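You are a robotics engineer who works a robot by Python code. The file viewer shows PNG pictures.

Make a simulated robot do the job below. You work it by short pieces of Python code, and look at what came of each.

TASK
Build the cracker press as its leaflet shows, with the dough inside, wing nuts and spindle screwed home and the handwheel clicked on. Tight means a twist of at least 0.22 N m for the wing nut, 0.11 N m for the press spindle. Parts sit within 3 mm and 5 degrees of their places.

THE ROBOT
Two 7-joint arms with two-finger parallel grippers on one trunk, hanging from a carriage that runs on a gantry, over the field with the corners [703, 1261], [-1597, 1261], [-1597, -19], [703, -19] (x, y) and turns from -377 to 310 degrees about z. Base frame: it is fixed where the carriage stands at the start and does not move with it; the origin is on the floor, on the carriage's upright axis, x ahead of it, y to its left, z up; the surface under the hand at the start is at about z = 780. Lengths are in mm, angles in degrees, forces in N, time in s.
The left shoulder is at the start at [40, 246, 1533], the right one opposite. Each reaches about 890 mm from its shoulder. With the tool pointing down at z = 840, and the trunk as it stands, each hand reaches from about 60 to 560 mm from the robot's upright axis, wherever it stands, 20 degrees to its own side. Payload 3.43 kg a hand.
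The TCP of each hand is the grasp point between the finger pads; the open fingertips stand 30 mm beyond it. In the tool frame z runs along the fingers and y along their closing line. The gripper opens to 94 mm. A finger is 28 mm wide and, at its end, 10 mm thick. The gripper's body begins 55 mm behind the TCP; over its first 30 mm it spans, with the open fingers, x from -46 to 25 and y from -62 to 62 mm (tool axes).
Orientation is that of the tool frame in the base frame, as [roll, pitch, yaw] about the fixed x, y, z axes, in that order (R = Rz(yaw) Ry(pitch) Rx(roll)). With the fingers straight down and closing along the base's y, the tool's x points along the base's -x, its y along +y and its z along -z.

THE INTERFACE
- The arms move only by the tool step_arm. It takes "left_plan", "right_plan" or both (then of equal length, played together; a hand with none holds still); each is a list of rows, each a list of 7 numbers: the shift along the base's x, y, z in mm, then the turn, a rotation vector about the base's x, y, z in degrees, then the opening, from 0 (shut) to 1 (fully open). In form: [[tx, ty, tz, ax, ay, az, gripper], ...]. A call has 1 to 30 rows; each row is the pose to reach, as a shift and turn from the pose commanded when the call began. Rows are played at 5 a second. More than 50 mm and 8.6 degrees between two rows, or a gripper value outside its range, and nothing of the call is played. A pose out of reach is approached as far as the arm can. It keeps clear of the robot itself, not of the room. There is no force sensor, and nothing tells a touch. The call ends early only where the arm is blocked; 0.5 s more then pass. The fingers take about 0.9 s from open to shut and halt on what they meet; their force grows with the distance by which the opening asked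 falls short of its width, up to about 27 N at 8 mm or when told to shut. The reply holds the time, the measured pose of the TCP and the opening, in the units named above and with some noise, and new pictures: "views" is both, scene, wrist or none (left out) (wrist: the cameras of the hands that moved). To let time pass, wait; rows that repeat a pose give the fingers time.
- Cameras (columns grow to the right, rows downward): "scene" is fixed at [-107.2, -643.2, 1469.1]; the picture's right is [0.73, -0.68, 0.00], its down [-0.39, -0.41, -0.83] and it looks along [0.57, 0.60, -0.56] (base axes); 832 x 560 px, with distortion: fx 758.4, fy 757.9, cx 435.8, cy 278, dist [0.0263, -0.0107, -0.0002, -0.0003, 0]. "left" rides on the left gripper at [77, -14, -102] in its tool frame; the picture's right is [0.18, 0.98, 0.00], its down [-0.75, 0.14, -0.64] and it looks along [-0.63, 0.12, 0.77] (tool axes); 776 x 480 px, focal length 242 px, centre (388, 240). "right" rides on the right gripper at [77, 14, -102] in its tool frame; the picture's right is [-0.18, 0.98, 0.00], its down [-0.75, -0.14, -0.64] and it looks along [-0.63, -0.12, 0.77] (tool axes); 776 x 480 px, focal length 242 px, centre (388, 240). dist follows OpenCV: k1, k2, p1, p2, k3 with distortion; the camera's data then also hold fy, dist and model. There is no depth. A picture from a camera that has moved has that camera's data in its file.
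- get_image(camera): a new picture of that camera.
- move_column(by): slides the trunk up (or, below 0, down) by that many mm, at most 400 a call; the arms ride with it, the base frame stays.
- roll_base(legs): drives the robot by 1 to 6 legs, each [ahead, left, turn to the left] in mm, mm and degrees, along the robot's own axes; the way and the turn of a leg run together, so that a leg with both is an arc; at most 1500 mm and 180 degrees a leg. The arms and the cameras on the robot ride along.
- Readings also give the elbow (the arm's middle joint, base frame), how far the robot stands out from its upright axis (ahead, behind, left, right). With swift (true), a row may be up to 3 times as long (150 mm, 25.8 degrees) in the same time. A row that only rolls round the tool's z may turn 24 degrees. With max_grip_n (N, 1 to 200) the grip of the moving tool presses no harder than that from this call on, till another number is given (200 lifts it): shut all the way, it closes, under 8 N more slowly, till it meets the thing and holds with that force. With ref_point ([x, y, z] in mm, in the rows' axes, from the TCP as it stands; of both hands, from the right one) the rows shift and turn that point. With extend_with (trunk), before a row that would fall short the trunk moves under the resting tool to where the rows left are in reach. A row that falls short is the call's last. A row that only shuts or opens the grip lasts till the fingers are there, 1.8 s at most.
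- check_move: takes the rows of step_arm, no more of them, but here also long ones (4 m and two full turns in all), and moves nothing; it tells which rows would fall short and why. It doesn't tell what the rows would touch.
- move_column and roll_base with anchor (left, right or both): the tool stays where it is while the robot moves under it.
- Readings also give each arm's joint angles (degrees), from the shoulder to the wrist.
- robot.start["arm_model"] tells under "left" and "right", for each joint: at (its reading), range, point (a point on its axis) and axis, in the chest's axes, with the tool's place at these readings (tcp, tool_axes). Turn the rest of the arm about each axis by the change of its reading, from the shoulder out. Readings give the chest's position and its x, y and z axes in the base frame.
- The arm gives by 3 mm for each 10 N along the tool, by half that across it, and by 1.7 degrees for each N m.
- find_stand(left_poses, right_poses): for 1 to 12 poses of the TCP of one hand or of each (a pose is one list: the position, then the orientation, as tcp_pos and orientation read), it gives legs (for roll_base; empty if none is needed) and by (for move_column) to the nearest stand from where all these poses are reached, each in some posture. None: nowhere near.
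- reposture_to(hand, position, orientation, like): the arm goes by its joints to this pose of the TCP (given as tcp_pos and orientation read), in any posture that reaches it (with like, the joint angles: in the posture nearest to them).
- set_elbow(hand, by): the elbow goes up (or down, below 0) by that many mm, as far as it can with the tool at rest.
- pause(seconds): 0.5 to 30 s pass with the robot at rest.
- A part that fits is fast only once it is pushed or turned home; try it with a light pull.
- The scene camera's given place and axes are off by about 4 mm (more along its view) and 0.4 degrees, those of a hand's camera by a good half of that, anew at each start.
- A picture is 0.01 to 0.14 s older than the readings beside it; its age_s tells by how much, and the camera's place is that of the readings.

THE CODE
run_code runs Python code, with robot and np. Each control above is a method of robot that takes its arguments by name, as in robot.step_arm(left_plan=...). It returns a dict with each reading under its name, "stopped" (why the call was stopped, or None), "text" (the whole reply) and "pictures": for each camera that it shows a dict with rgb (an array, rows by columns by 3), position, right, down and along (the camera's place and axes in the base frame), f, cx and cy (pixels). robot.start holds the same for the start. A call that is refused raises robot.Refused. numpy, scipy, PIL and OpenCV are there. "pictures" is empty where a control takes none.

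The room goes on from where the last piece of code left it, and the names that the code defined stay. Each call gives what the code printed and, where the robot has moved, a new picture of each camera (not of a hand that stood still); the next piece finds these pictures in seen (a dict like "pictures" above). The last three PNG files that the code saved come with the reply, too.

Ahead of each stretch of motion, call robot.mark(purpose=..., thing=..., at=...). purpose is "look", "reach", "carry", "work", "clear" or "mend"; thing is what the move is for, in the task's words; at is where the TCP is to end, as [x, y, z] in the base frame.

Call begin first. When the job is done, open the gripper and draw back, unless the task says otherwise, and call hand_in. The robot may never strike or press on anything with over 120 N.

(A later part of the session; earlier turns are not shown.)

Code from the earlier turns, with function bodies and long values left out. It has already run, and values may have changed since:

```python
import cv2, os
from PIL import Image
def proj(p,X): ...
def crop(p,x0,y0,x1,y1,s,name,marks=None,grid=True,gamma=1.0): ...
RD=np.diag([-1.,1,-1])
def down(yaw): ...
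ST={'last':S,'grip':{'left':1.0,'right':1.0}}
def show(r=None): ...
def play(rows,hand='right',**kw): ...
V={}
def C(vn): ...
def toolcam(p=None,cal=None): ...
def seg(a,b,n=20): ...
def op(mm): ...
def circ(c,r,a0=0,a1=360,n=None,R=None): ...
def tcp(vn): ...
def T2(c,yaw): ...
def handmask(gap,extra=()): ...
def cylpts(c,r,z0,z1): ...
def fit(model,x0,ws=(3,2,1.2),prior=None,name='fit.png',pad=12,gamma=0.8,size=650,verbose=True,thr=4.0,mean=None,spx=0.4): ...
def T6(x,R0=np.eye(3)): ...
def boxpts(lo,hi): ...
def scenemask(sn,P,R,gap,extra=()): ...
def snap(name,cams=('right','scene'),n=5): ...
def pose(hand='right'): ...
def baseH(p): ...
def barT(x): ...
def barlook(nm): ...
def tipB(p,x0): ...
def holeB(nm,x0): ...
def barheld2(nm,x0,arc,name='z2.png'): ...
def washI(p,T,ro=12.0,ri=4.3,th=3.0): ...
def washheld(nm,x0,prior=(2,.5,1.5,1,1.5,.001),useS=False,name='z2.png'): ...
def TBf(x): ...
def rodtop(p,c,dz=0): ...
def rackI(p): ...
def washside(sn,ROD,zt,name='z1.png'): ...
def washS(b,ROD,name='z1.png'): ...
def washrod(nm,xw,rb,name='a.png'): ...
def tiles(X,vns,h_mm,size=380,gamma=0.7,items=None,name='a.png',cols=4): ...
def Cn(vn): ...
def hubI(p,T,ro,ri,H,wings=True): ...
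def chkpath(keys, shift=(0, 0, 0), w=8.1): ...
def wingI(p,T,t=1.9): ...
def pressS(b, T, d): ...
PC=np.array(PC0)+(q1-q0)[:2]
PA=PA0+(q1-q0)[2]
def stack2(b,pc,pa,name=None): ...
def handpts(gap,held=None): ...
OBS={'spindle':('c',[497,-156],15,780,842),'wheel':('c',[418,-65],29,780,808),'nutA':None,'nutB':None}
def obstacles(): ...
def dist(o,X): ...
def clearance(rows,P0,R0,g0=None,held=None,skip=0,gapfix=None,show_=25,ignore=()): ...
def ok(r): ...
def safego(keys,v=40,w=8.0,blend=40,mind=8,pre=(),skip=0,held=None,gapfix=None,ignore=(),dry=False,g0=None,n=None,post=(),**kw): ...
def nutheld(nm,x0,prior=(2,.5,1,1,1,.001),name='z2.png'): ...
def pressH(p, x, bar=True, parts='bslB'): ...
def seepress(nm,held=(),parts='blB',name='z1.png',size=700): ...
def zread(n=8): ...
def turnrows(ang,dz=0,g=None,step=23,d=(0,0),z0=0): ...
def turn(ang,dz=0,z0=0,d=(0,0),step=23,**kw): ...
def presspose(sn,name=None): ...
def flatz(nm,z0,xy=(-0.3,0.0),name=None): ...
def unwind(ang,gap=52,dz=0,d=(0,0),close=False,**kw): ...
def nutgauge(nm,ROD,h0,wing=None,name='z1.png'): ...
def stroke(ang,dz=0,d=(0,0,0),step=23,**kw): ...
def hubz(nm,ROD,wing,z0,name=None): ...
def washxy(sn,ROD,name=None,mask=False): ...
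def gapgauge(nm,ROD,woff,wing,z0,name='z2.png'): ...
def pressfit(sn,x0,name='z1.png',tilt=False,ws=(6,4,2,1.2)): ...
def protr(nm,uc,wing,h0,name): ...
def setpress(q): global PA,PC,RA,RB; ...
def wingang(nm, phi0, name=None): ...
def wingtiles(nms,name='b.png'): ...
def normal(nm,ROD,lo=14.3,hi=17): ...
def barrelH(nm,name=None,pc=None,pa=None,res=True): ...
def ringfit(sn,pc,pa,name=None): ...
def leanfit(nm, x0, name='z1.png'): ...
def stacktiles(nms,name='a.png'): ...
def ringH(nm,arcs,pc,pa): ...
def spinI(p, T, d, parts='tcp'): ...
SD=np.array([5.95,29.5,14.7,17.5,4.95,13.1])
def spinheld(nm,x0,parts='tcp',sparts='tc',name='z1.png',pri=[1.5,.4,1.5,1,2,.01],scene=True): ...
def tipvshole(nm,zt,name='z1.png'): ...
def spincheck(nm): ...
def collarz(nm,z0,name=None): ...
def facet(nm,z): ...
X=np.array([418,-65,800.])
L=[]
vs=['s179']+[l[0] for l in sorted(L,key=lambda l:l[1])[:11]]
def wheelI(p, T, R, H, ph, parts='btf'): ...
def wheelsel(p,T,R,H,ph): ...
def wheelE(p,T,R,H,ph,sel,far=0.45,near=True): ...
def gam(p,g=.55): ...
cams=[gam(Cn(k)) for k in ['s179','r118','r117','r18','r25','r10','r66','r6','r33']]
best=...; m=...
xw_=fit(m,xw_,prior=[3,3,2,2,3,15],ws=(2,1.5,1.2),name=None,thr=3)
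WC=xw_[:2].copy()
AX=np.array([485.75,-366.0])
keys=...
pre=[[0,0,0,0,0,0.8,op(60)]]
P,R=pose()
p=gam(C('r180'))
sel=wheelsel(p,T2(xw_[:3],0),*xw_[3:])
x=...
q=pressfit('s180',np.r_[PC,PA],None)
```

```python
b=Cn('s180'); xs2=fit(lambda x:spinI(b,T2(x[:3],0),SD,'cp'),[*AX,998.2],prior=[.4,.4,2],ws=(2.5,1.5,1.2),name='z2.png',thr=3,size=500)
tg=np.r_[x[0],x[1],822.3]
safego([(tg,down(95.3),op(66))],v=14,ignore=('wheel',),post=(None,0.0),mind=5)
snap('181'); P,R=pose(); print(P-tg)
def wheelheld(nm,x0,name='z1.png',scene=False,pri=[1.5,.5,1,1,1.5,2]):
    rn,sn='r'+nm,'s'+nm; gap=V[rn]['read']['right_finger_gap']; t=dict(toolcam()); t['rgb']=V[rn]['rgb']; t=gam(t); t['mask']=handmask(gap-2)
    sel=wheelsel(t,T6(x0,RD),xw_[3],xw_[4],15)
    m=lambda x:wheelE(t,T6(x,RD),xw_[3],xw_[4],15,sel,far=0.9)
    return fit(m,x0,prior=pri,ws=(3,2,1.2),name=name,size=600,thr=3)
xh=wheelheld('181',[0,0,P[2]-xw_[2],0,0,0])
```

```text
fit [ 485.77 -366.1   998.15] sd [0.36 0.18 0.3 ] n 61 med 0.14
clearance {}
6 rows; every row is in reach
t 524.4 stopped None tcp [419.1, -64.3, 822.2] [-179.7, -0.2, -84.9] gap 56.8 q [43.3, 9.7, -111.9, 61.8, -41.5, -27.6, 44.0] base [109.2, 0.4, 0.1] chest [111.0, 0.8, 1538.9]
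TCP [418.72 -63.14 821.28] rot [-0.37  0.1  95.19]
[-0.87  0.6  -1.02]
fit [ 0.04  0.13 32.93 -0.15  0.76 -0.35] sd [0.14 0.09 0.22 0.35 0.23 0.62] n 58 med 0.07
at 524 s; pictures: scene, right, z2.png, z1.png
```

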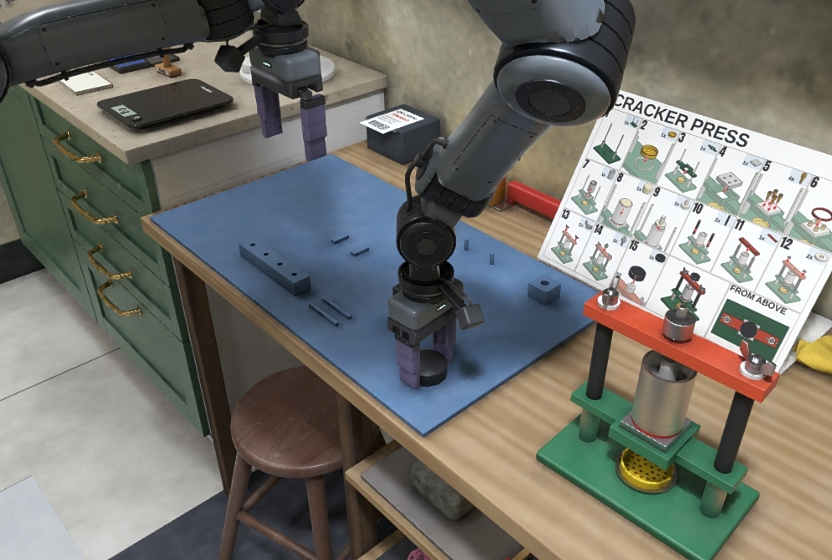

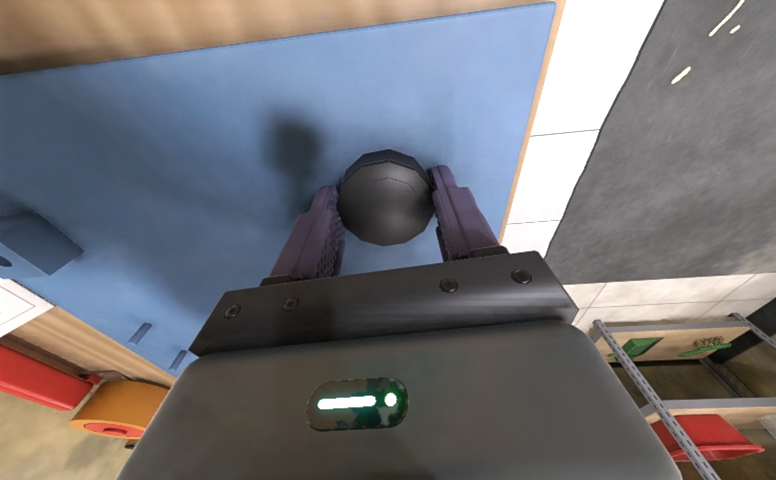

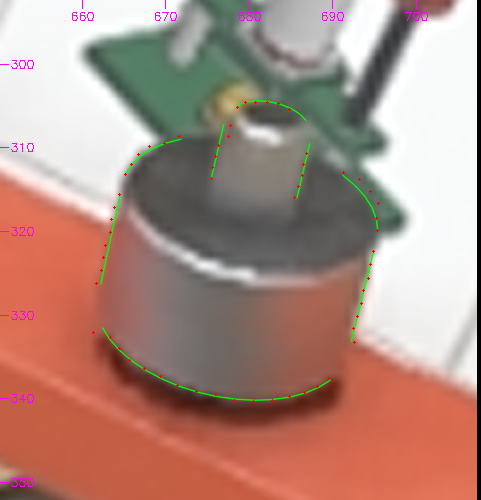

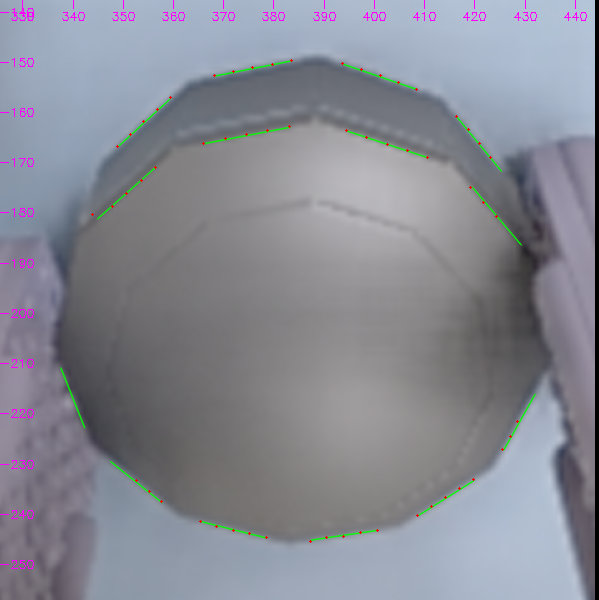

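```python
OBS['wheel']=None
HW=np.vstack([cylpts([0,0],29,11,33.5),cylpts([0,0],15,33,33.5),np.array([[0,0,33.5]])])
robot.mark(purpose='carry',thing='handwheel',at=[float(AX[0]),float(AX[1]),1062.0])
P,R=pose()
keys=[(np.r_[P[:2],900],down(95),None),(np.r_[WC+[18,-80],1082],down(95),None),(np.r_[AX,1082],down(95),None),(np.r_[AX,1066],down(95),None)]
safego(keys,v=44,blend=[30,70,14],held=HW,gapfix=56.8,mind=3)
snap('182')
P,R=seepress('182',held=[HW],name='z2.png'); print('TCP-axis',P[:2]-AX)
xh=wheelheld('182',xh)
tiles(np.r_[PC,1020.],['r182','s182'],48,size=750,cols=2)
```

```text
clearance {'spindle': (16.5, 13), 'peg': (3.5, 13)}
13 rows; every row is in reach
t 527.5 stopped None tcp [486.0, -367.4, 1064.7] [-180.0, 0.3, -84.7] gap 56.8 q [68.6, 65.4, -102.3, 105.4, -61.0, -16.4, 31.4] base [109.2, 0.4, 0.1] chest [111.2, 0.5, 1538.6]
TCP [ 486.14 -366.83 1065.13] rot [ 0.18 -0.1  95.14]
fit [ 0.45  0.76  1.38  0.02  0.06 -0.01] sd [0.15 0.43 0.28 0.06 0.03 0.07] n 89 med 0.23
TCP vs press map [ 486.5  -366.04 1066.53] [ 0.25 -0.07 95.13]
TCP-axis [ 0.75 -0.04]
fit [-0.26  0.17 33.43 -0.07 -1.16 -0.24] sd [0.21 0.1  0.27 0.33 0.3  0.67] n 58 med 0.12
at 527 s; pictures: scene, right, z2.png, z1.png, a.png
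```

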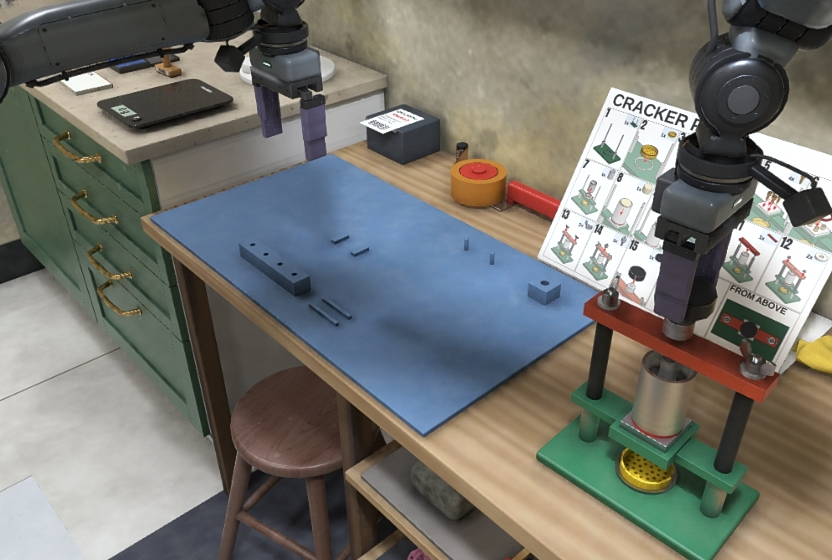

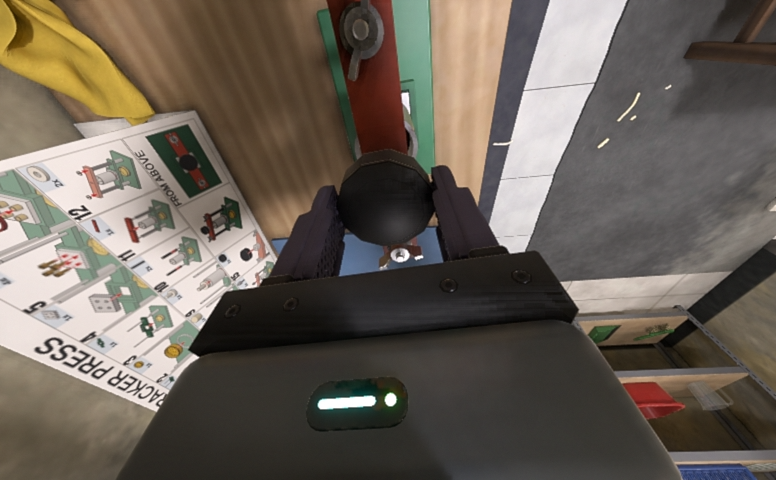

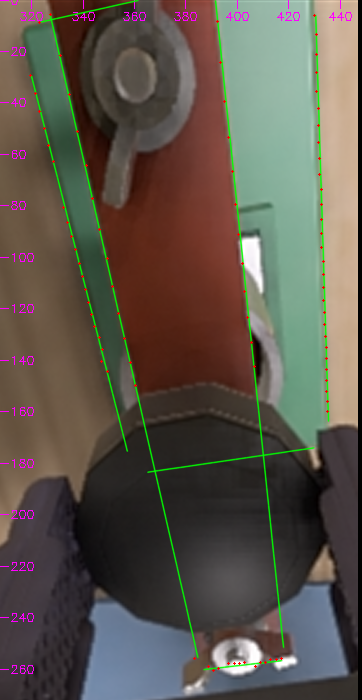

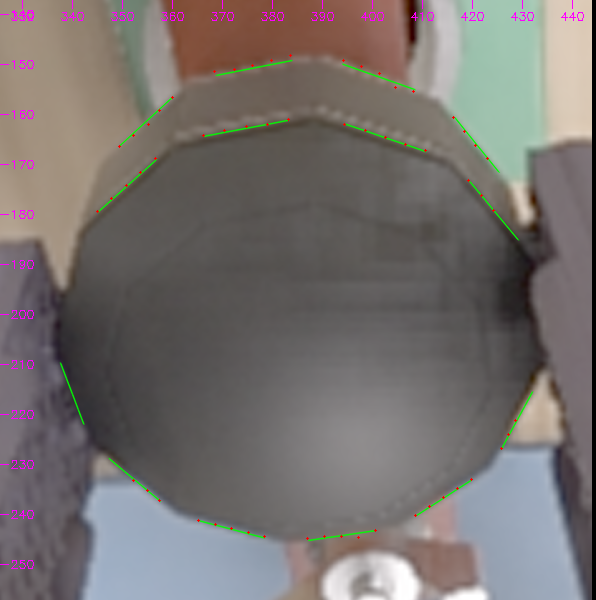

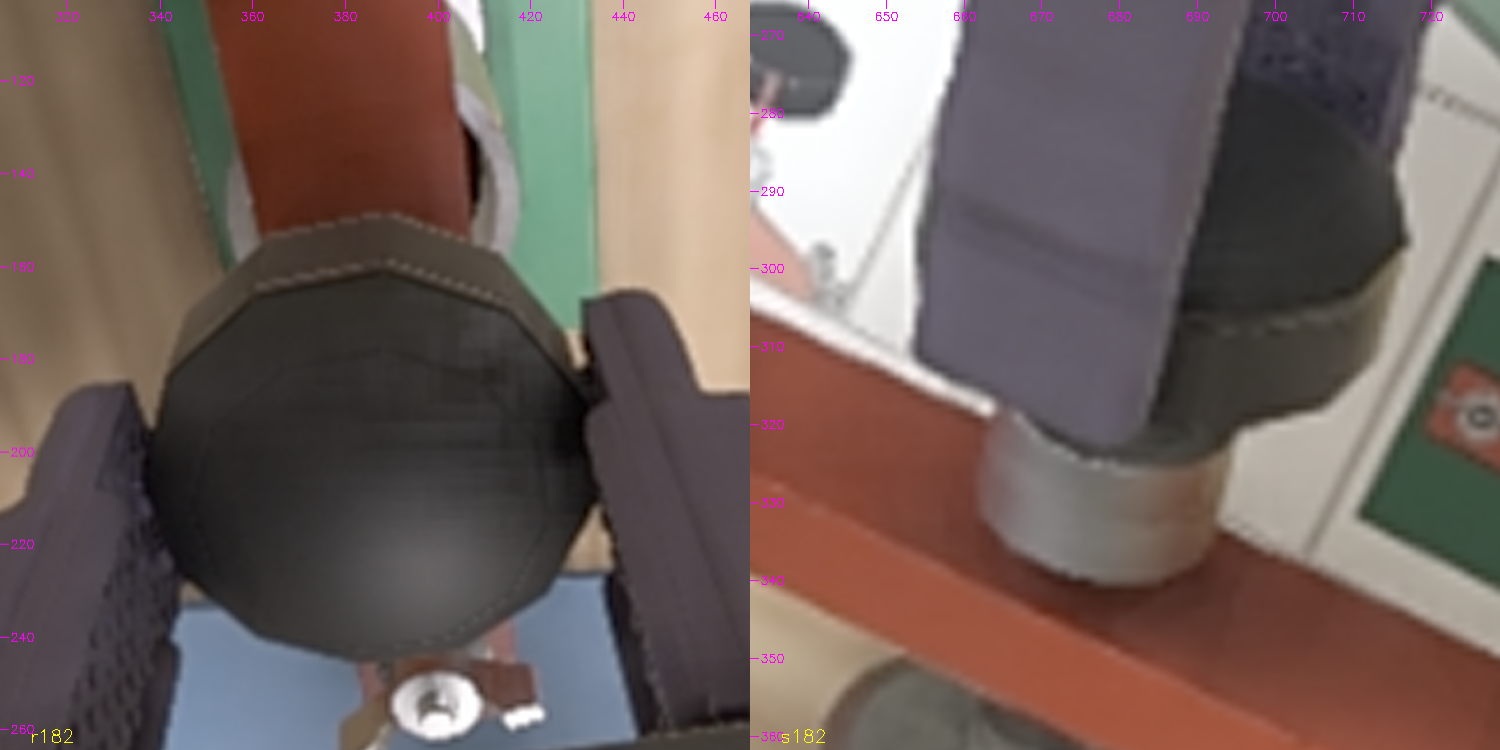

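```python
def wheelS(nm,x0,pri=[1.5,1.5,.6],name='z1.png',masked=True,ph=20.3):
    P,R=tcp('r'+nm); 
    if masked: scenemask('s'+nm,P,R,V['r'+nm]['read']['right_finger_gap']); 
    b=gam(C('s'+nm) if masked else Cn('s'+nm),.7)
    if masked:
        M=np.zeros((560,832),np.uint8); g=V['r'+nm]['read']['right_finger_gap']/2
        for s_ in (-1,1):
            Xf=P+boxpts([-15,s_*g,-50],[15,s_*(g+15),31])@R.T
            if np.linalg.norm(Xf.mean(0)-b['position'])<np.linalg.norm(P-b['position']): cv2.fillConvexPoly(M,cv2.convexHull(np.round(proj(b,Xf)).astype(np.int32)),1)
        b['mask']=cv2.dilate(M,np.ones((3,3),np.uint8))>0
    sel=wheelsel(b,T2(x0,0),xw_[3],xw_[4],ph)
    return fit(lambda x:wheelE(b,T2(x,0),xw_[3],xw_[4],ph,sel,far=0.3),x0,prior=pri,ws=(2.5,1.5,1.2),name=name,size=600,thr=3)
xw2=wheelS('182',[*AX,1033]); print('wheel-axis',xw2[:2]-xs2[:2])
```

```text
fit [ 484.95 -366.32 1032.71] sd [0.75 0.32 0.52] n 28 med 0.32
wheel-axis [-0.82 -0.23]
at 527 s; pictures: z1.png
```

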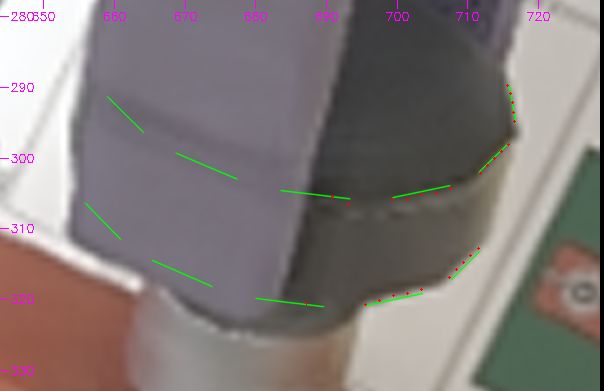

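```python
robot.mark(purpose='work',thing='handwheel',at=[float(AX[0]),float(AX[1]),1048.5])
P0_,_=pose(); zc=P0_[2]; d=np.array([-0.6,-0.25,0])
r=play(np.array([[*(d+[0,0,z_]),0,0,0,0.0] for z_ in (-2.2,-4.5,-6.8,-8.5)]),views='none'); show(r); ok(r); zc-=8.5
snap('183'); P,R=pose(); print('cmd',zc,'is',P, 'give',P[2]-zc)
tiles(np.r_[PC,1020.],['r183','s183'],48,size=650,cols=2)
```

```text
t 528.4 stopped None tcp [486.0, -367.2, 1058.9] [-179.8, 0.1, -84.9] gap 56.8 q [67.8, 65.1, -102.5, 104.8, -59.8, -16.9, 30.9] base [109.2, 0.4, 0.1] chest [111.3, 0.5, 1538.6]
cmd 1058.0314377590325 is [ 485.39 -366.93 1058.84] give 0.81186963704954
at 528 s; pictures: scene, right, a.png
```

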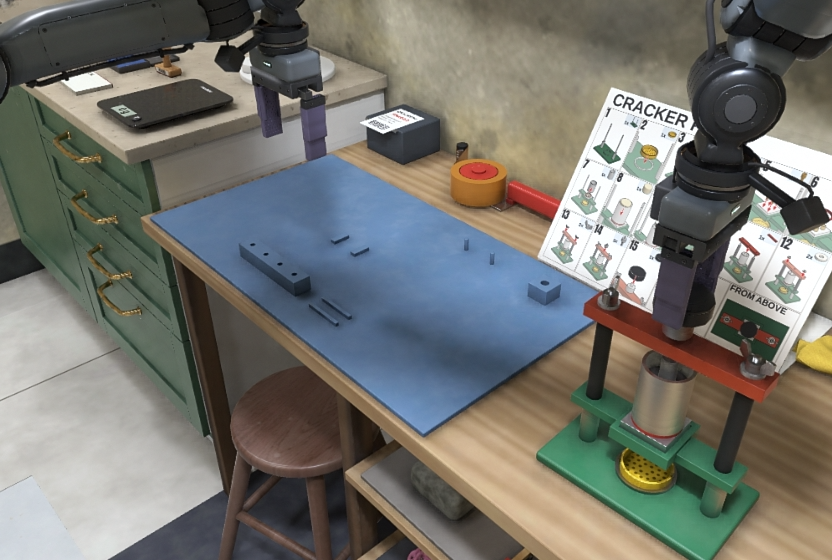

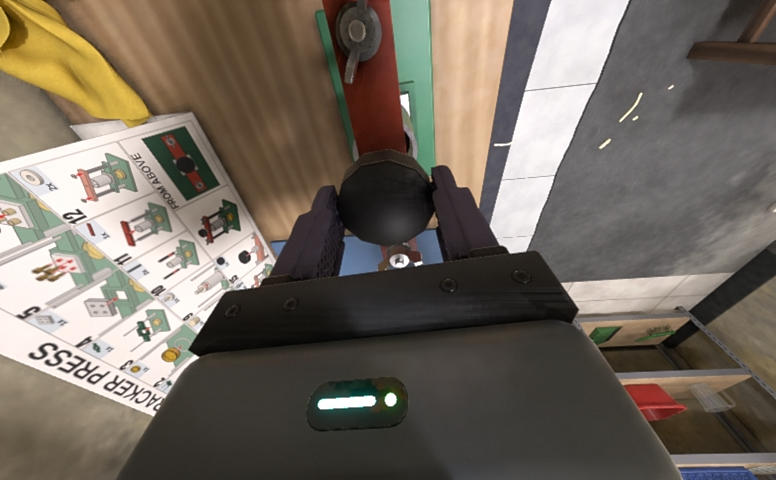

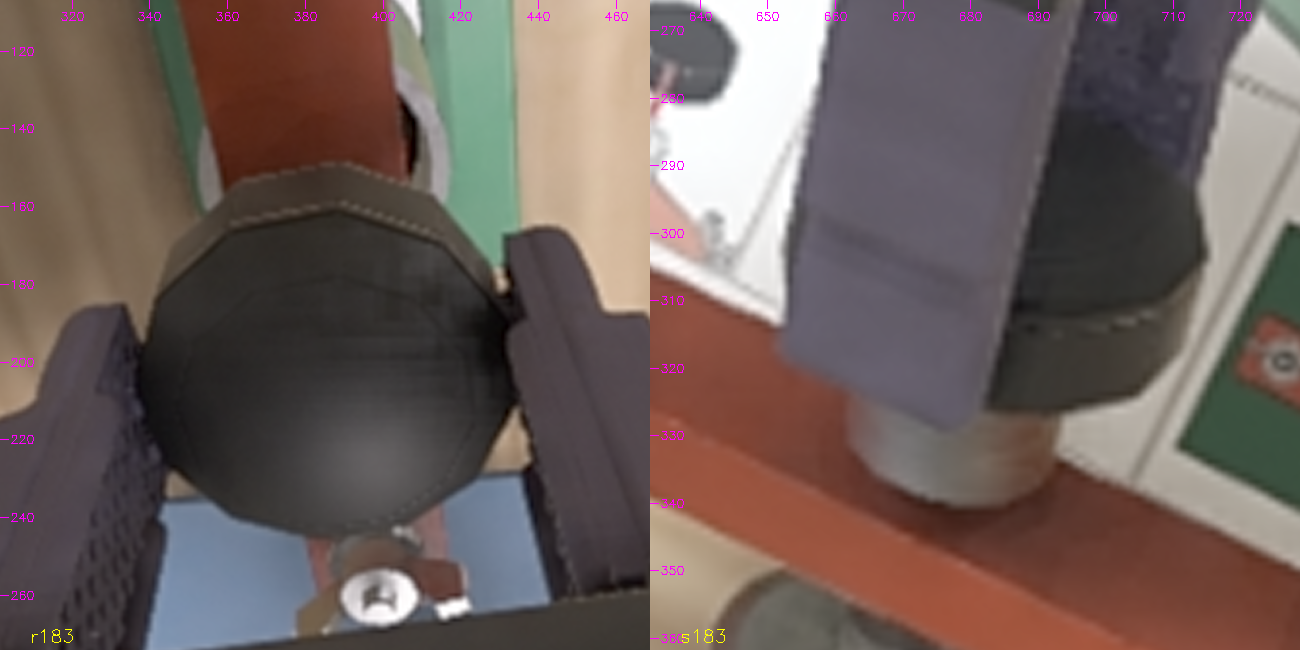

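```python
for nm,z_ in [('182',1033),('183',1026.5)]:
    x=wheelS(nm,[485.8,-366.2,z_],pri=[.3,.6,3],name='z1.png')
P,R=seepress('183',held=[HW],name=None); print('TCP-axis',P[:2]-AX)
xh3=wheelheld('183',xh,name=None)
for nm in ['182','183']: print(V['r'+nm]['read']['right_tcp_pos'],V['r'+nm]['read']['right_joint angles'],V['r'+nm]['read']['chest position'])
```

```text
fit [ 485.79 -366.02 1032.05] sd [0.29 0.18 0.29] n 28 med 0.26
fit [ 485.76 -365.8  1024.64] sd [0.29 0.18 0.29] n 29 med 0.20
fit [-0.09  0.8   0.84  0.02  0.06 -0.04] sd [0.14 0.41 0.26 0.05 0.03 0.07] n 88 med 0.22
TCP vs press map [ 485.24 -366.11 1059.7 ] [ 0.08 -0.11 95.13]
TCP-axis [-0.51 -0.11]
fit [-0.39  0.15 33.57 -0.08 -1.38 -0.53] sd [0.2  0.1  0.26 0.33 0.29 0.68] n 58 med 0.11
[486.0, -367.4, 1064.7] [68.6, 65.4, -102.3, 105.4, -61.0, -16.4, 31.4] [111.2, 0.5, 1538.6]
[486.0, -367.2, 1058.9] [67.8, 65.1, -102.5, 104.8, -59.8, -16.9, 30.9] [111.3, 0.5, 1538.6]
at 528 s; pictures: z1.png
```

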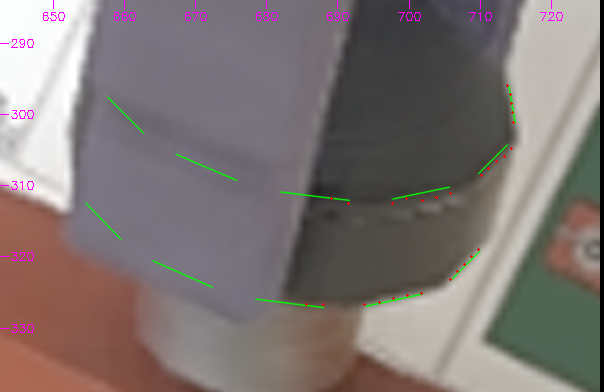

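```python
zraw=1064.7-8.5
r=play(np.array([[0.2,0,z_,0,0,0,0.0] for z_ in (-2.2,-4.5,-6.6,-8.0)]),views='none'); show(r); ok(r); zraw-=8
snap('184'); P,R=pose(); print('cmd',zraw,'is',P,'give',r['right_tcp_pos'][2]-zraw)
x=wheelS('184',[485.8,-366.0,P[2]-33.5],pri=[.3,.6,3],name='z1.png'); xh4=wheelheld('184',xh,name=None)
```

```text
t 529.5 stopped None tcp [485.4, -366.9, 1051.6] [-179.9, 0.2, -84.9] gap 56.8 q [67.0, 64.4, -102.7, 103.5, -58.9, -16.9, 30.3] base [109.1, 0.4, 0.1] chest [111.2, 0.5, 1538.6]
cmd 1048.2 is [ 484.54 -365.75 1050.66] give 3.3999999999998636
fit [ 485.8  -365.82 1017.17] sd [0.29 0.18 0.3 ] n 30 med 0.26
fit [-0.23  0.2  33.35 -0.13 -1.23 -0.73] sd [0.21 0.11 0.28 0.35 0.31 0.71] n 58 med 0.14
at 529 s; pictures: scene, right, z1.png
```

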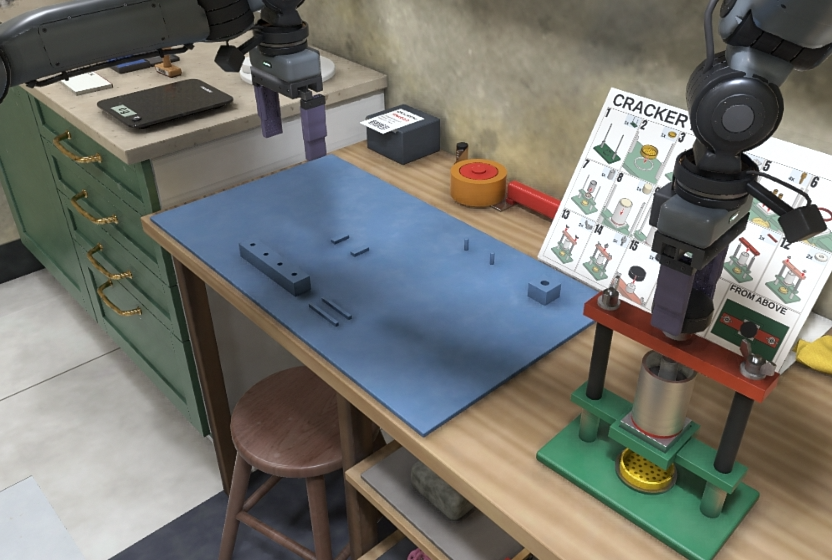

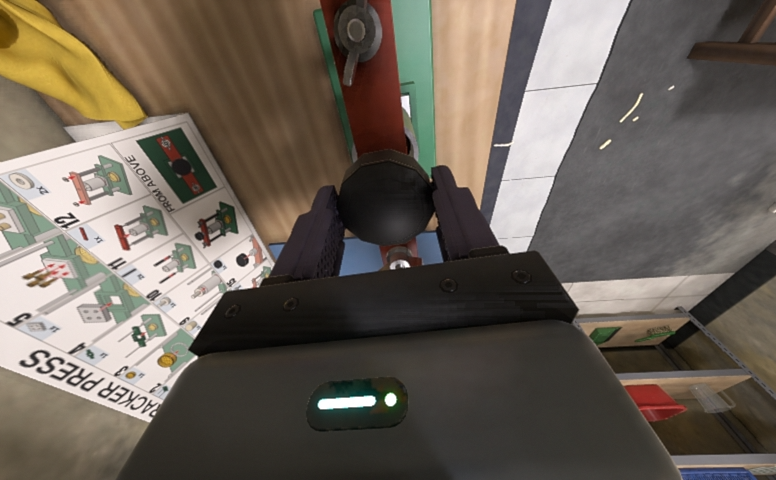

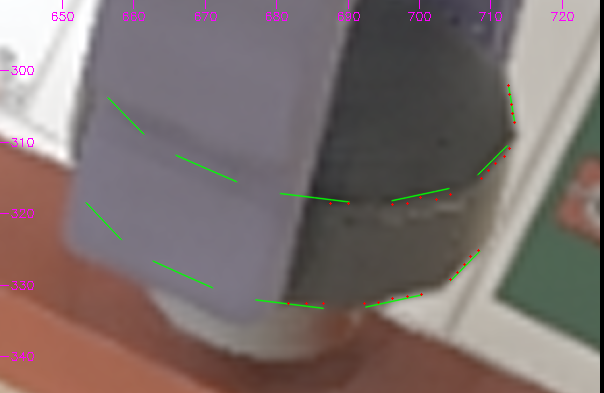

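```python
r=play(np.array([[0.2,0,z_,0,0,0,0.0] for z_ in (-2,-4,-5.5,-6.0)]),views='none'); show(r); ok(r); zraw-=6
snap('185'); P,R=pose(); print('cmd',zraw,'is',P,'give',r['right_tcp_pos'][2]-zraw)
x=wheelS('185',[485.8,-366.0,1015.7],pri=[.3,.6,3],name='z1.png'); xh5=wheelheld('185',xh,name=None)
```

```text
t 530.5 stopped None tcp [485.2, -368.8, 1050.1] [-179.9, 0.2, -84.9] gap 56.8 q [66.7, 64.2, -102.6, 103.4, -58.7, -17.0, 30.2] base [109.1, 0.3, 0.1] chest [111.3, -0.0, 1538.8]
cmd 1042.2 is [ 485.6  -367.58 1049.43] give 7.899999999999864
fit [ 485.85 -366.35 1015.94] sd [0.29 0.18 0.29] n 29 med 0.24
fit [-0.16  0.2  33.38 -0.06 -0.92 -0.67] sd [0.2  0.11 0.27 0.34 0.29 0.72] n 58 med 0.14
at 530 s; pictures: scene, z1.png
```

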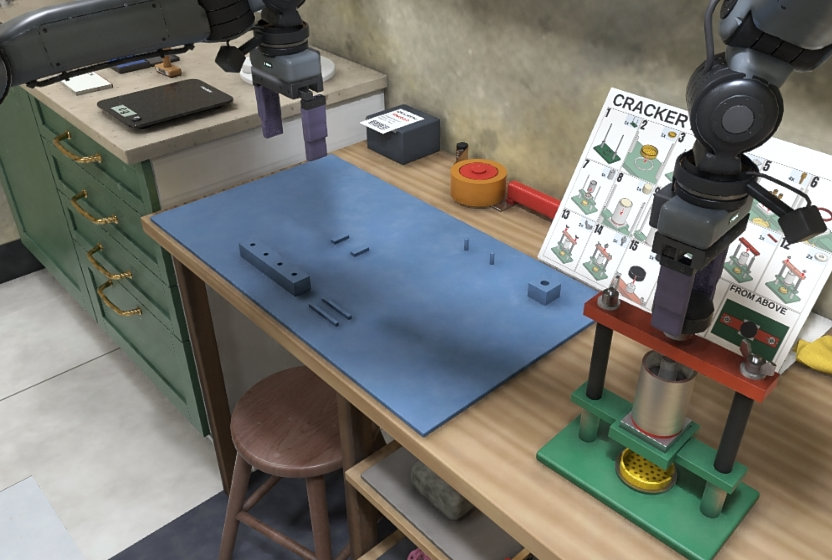

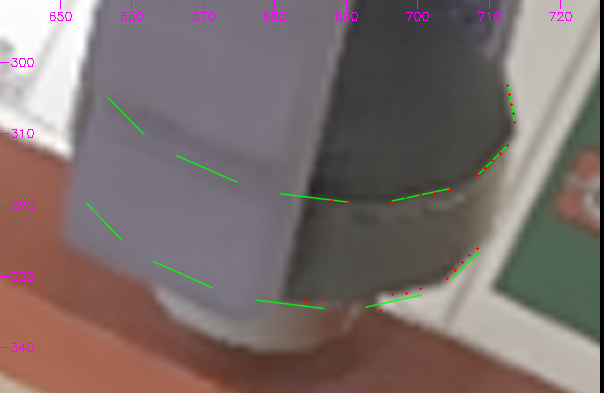

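```python
r=play(np.array([[0,0.3,z_,0,0,0,0.0] for z_ in (3,6.5,9,10.4)]),views='none'); show(r); ok(r); zraw+=10.4
snap('186'); P,R=pose(); print('cmd',zraw,'is',P,'give',r['right_tcp_pos'][2]-zraw)
x=wheelS('186',[485.8,-366.0,1016.2],pri=[.3,.6,3],name='z1.png'); xh6=wheelheld('186',xh,name=None)
```

```text
t 531.5 stopped None tcp [486.1, -368.2, 1055.1] [-179.9, 0.0, -84.8] gap 56.8 q [67.1, 64.8, -102.2, 104.2, -59.5, -17.0, 30.6] base [109.1, 0.4, 0.1] chest [111.3, 0.5, 1538.7]
cmd 1052.6000000000001 is [ 485.18 -366.8  1055.21] give 2.4999999999997726
fit [ 485.9  -366.82 1017.94] sd [0.29 0.2  0.3 ] n 27 med 0.46
fit [-0.21  0.13 33.52  0.04 -0.91 -0.46] sd [0.2  0.1  0.27 0.33 0.29 0.68] n 58 med 0.11
at 532 s; pictures: scene, right, z1.png
```

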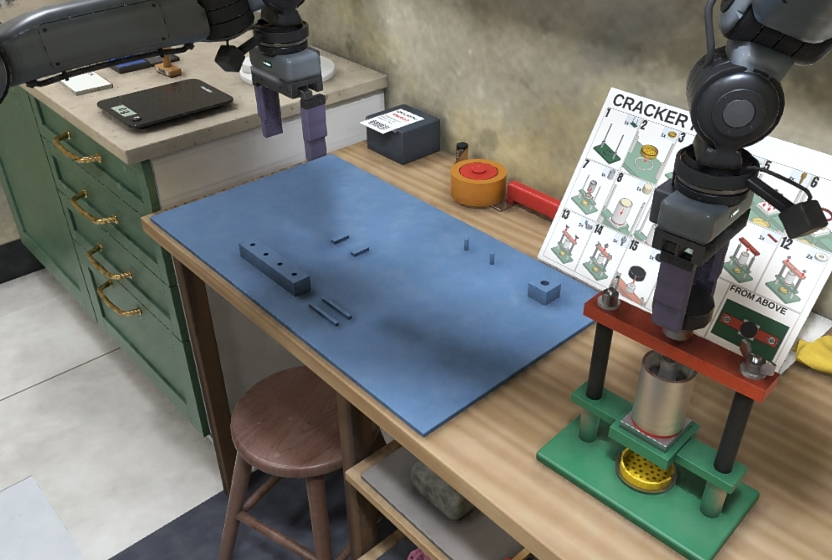

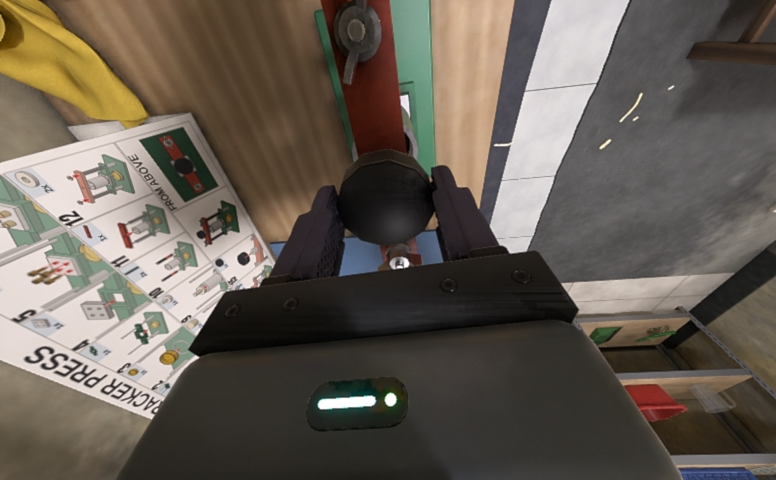

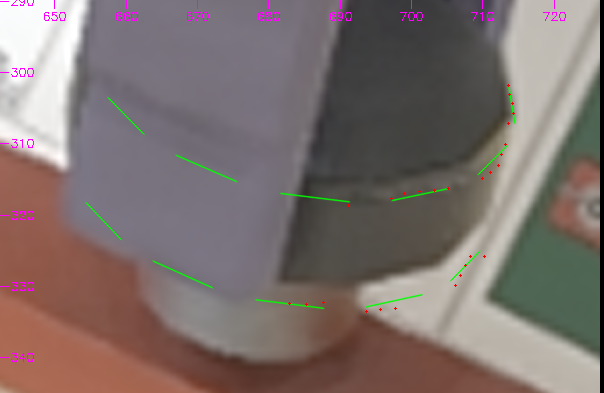

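```python
robot.mark(purpose='mend',thing='handwheel (lift clear to press it on again)',at=[float(AX[0]),float(AX[1]),1066.0])
r=play(np.array([[0,0,z_,0,0,0,0.0] for z_ in (4,9,11.5)]),views='none'); show(r); ok(r); zraw+=11.5
snap('187'); print('give',r['right_tcp_pos'][2]-zraw)
P,R=seepress('187',held=[HW],name=None); print('TCP-axis',P[:2]-AX)
x=wheelS('187',[485.8,-366.0,P[2]-34],pri=[.3,.6,3],name='z1.png'); xh7=wheelheld('187',xh,name=None)
x=wheelS('186',[485.8,-366.0,1021],pri=[.3,.6,3],name=None)
```

```text
t 532.4 stopped None tcp [484.8, -367.3, 1066.5] [-179.9, 0.1, -84.7] gap 56.8 q [68.1, 65.7, -101.5, 105.7, -61.3, -16.6, 31.4] base [109.1, 0.4, 0.1] chest [111.1, 0.6, 1538.6]
give 2.3999999999998636
fit [ 0.22  0.47  1.08  0.01  0.08 -0.01] sd [0.14 0.39 0.25 0.05 0.03 0.07] n 87 med 0.22
TCP vs press map [ 484.71 -365.67 1067.79] [ 0.19 -0.07 95.23]
TCP-axis [-1.04  0.33]
fit [ 485.74 -365.44 1031.91] sd [0.29 0.18 0.27] n 29 med 0.18
fit [-0.16  0.12 33.51  0.07 -0.79 -0.5 ] sd [0.2  0.1  0.26 0.33 0.29 0.67] n 58 med 0.10
fit [ 485.8  -365.85 1020.62] sd [0.29 0.18 0.3 ] n 29 med 0.28
at 532 s; pictures: scene, right, z1.png
```

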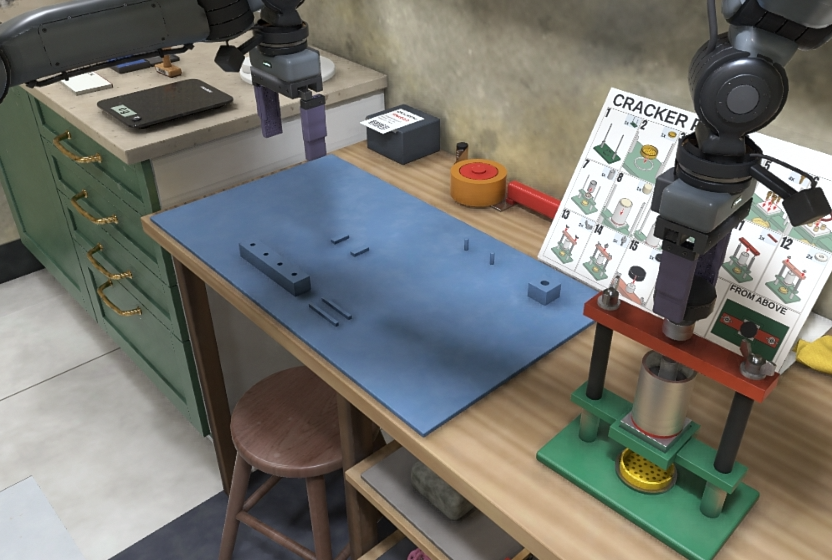

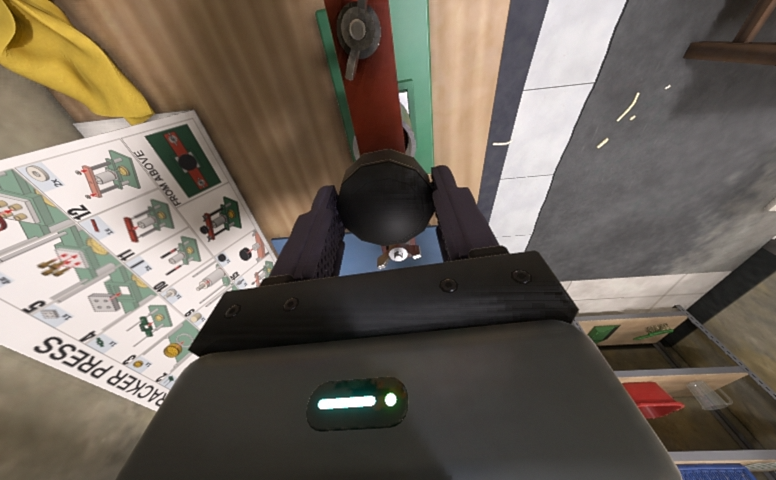

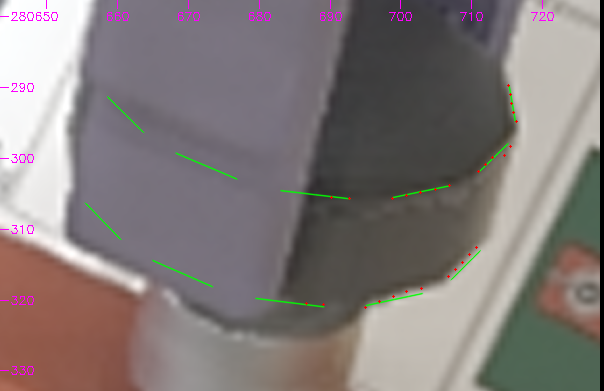

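```python
robot.mark(purpose='work',thing='handwheel',at=[float(AX[0]),float(AX[1]),1049.5])
zc=zraw+2.45
r=play(np.array([[0.8,-0.3,z_,0,0,0,0.0] for z_ in (-2,-4.5,-7.5,-10)]),views='none'); show(r); ok(r); zc-=10; print('give',r['right_tcp_pos'][2]-zc)
assert r['right_tcp_pos'][2]-zc<1.8
r=play(np.array([[0,0,z_,0,0,0,0.0] for z_ in (-3.5,-7,-10,-12.5,-14.4,-14.4)]),views='none'); show(r); ok(r); zc-=14.4; print('give',r['right_tcp_pos'][2]-zc)
snap('188')
x=wheelS('188',[485.8,-366.0,1015.7],pri=[.3,.6,3],name='z1.png'); xh8=wheelheld('188',xh,name=None)
```

```text
t 533.6 stopped None tcp [484.4, -367.4, 1057.7] [-179.9, 0.1, -84.7] gap 56.8 q [67.1, 64.9, -101.8, 104.3, -59.9, -16.8, 30.6] base [109.2, 0.4, 0.1] chest [111.1, 0.6, 1538.6]
give 1.1499999999998636
t 535.1 stopped None tcp [483.9, -368.5, 1049.6] [-180.0, 0.2, -84.7] gap 56.8 q [66.1, 64.3, -101.8, 103.2, -59.0, -16.9, 30.0] base [109.1, 0.4, 0.1] chest [111.2, -0.1, 1539.4]
give 7.449999999999818
fit [ 485.84 -366.34 1015.89] sd [0.29 0.18 0.29] n 28 med 0.17
fit [-0.12  0.21 33.31  0.03 -0.83 -0.79] sd [0.19 0.11 0.27 0.34 0.28 0.72] n 58 med 0.13
at 535 s; pictures: scene, right, z1.png
```

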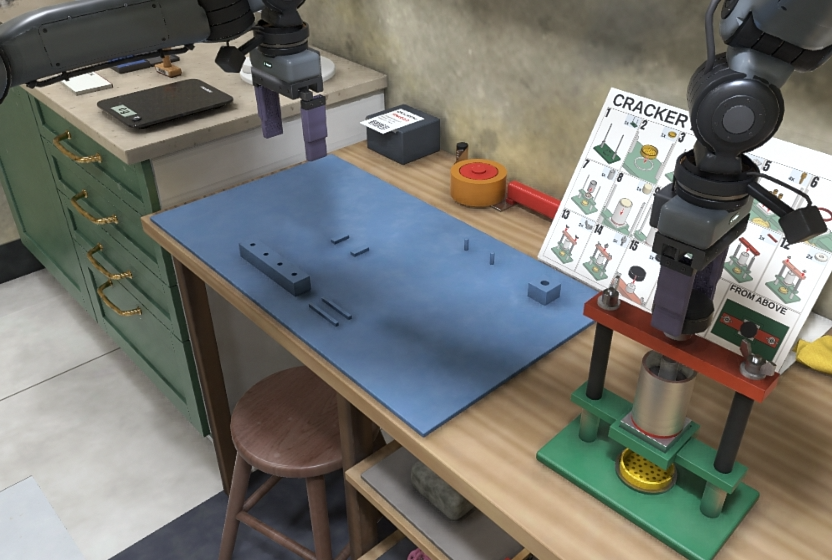

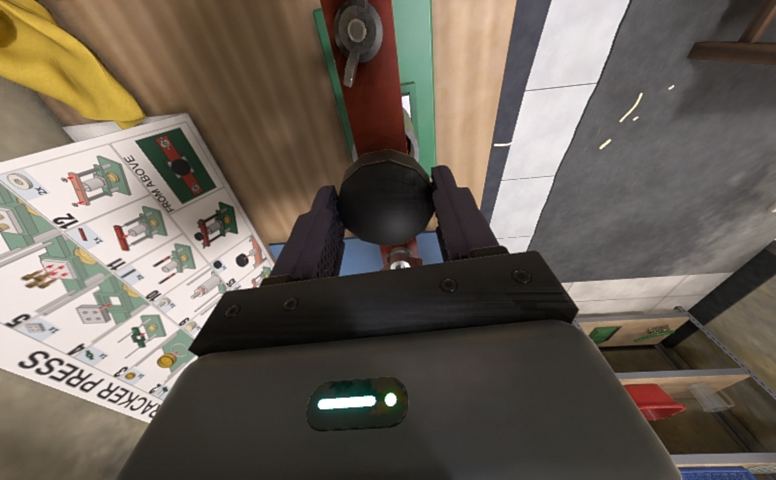

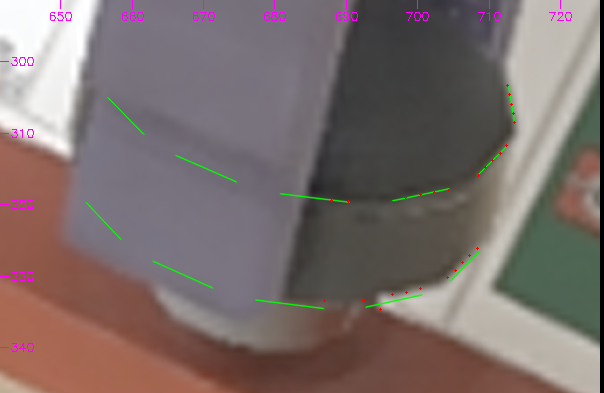

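```python
r=play(np.array([[0,0.3,z_,0,0,0,0.0] for z_ in (3,6.2,8.5,9.7)]),views='none'); show(r); ok(r); zc+=9.7; print('give',r['right_tcp_pos'][2]-zc)
snap('189')
x=wheelS('189',[485.8,-366.0,1016.8],pri=[.3,.6,3],name='z1.png'); xh9=wheelheld('189',xh,name=None)
ims=[]
for nm in ['185','188','189']:
    o=crop(V['s'+nm],645,290,725,350,7,None,gamma=.6); cv2.putText(o,nm,(40,410),0,.7,(255,255,0),1); ims.append(o)
Image.fromarray(np.hstack(ims)).save('b.png')
```

```text
t 536.1 stopped None tcp [483.8, -368.5, 1049.6] [-179.9, 0.1, -84.7] gap 56.7 q [67.2, 64.3, -103.3, 103.3, -58.4, -16.8, 30.2] base [109.2, 0.3, 0.1] chest [111.6, 0.3, 1540.0]
give -2.2500000000002274
fit [ 485.84 -366.31 1015.97] sd [0.29 0.18 0.3 ] n 29 med 0.28
fit [-0.12  0.15 33.28  0.16 -0.82 -0.78] sd [0.2  0.11 0.28 0.35 0.29 0.73] n 58 med 0.16
at 536 s; pictures: scene, z1.png, b.png
```

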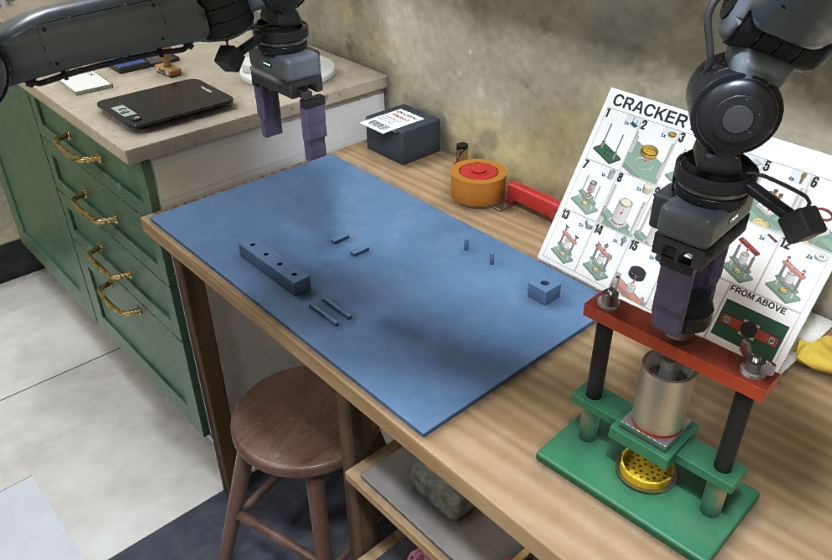

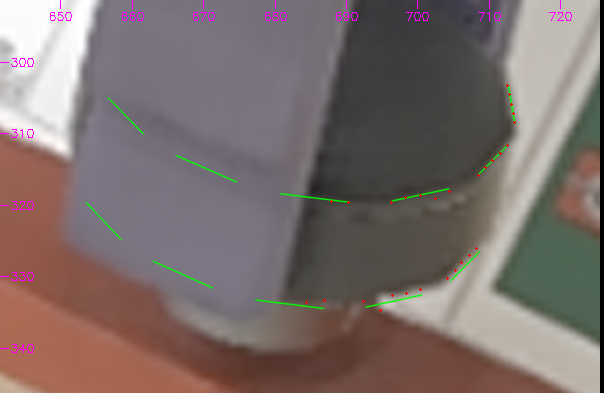

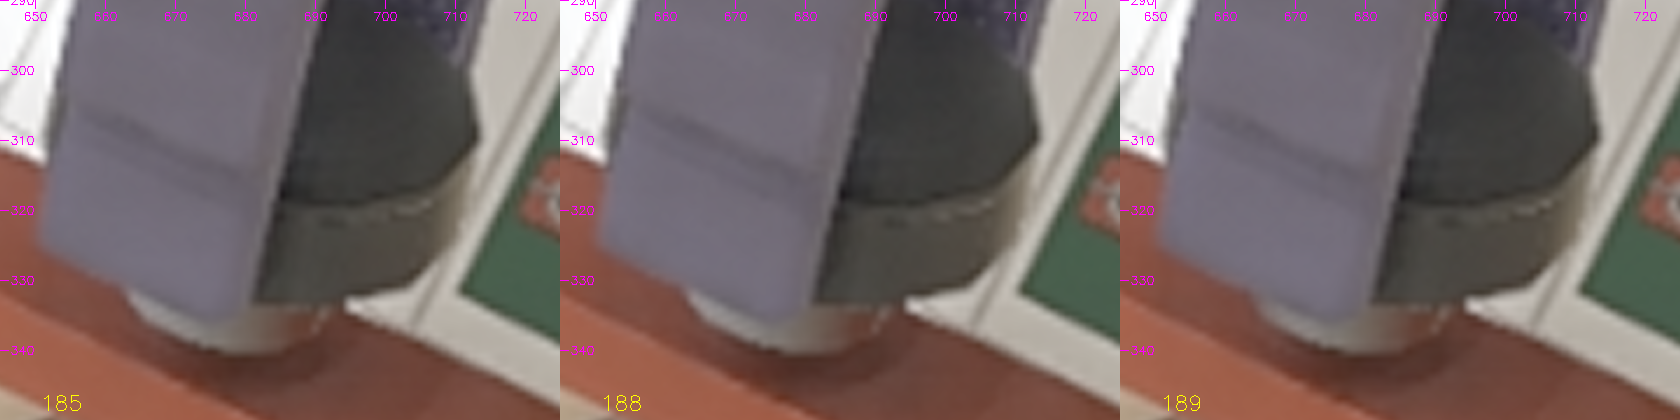

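```python
r=play(np.array([[0,0,z_,0,0,0,0.0] for z_ in (0.8,1.3)]),views='none'); show(r); ok(r); zc+=1.3; print('give',r['right_tcp_pos'][2]-zc)
snap('190')
x=wheelS('190',[485.8,-366.0,1016.8],pri=[.3,.6,3],name='z1.png'); xh9=wheelheld('190',xh,name=None)
ims=[]
for nm in ['188','189','190']:
    o=crop(V['s'+nm],645,290,725,350,7,None,gamma=.6); cv2.putText(o,nm,(40,410),0,.7,(255,255,0),1); ims.append(o)
Image.fromarray(np.hstack(ims)).save('b.png')
```

```text
t 536.6 stopped None tcp [483.7, -368.5, 1049.6] [-179.9, 0.1, -84.7] gap 56.7 q [67.2, 64.3, -103.3, 103.3, -58.4, -16.8, 30.2] base [109.2, 0.3, 0.1] chest [111.6, 0.3, 1540.2]
give -3.550000000000182
fit [ 485.83 -366.27 1015.96] sd [0.29 0.18 0.3 ] n 29 med 0.33
fit [-0.15  0.14 33.29  0.13 -0.88 -0.8 ] sd [0.2  0.11 0.28 0.35 0.29 0.72] n 57 med 0.15
at 537 s; pictures: scene, z1.png, b.png
```

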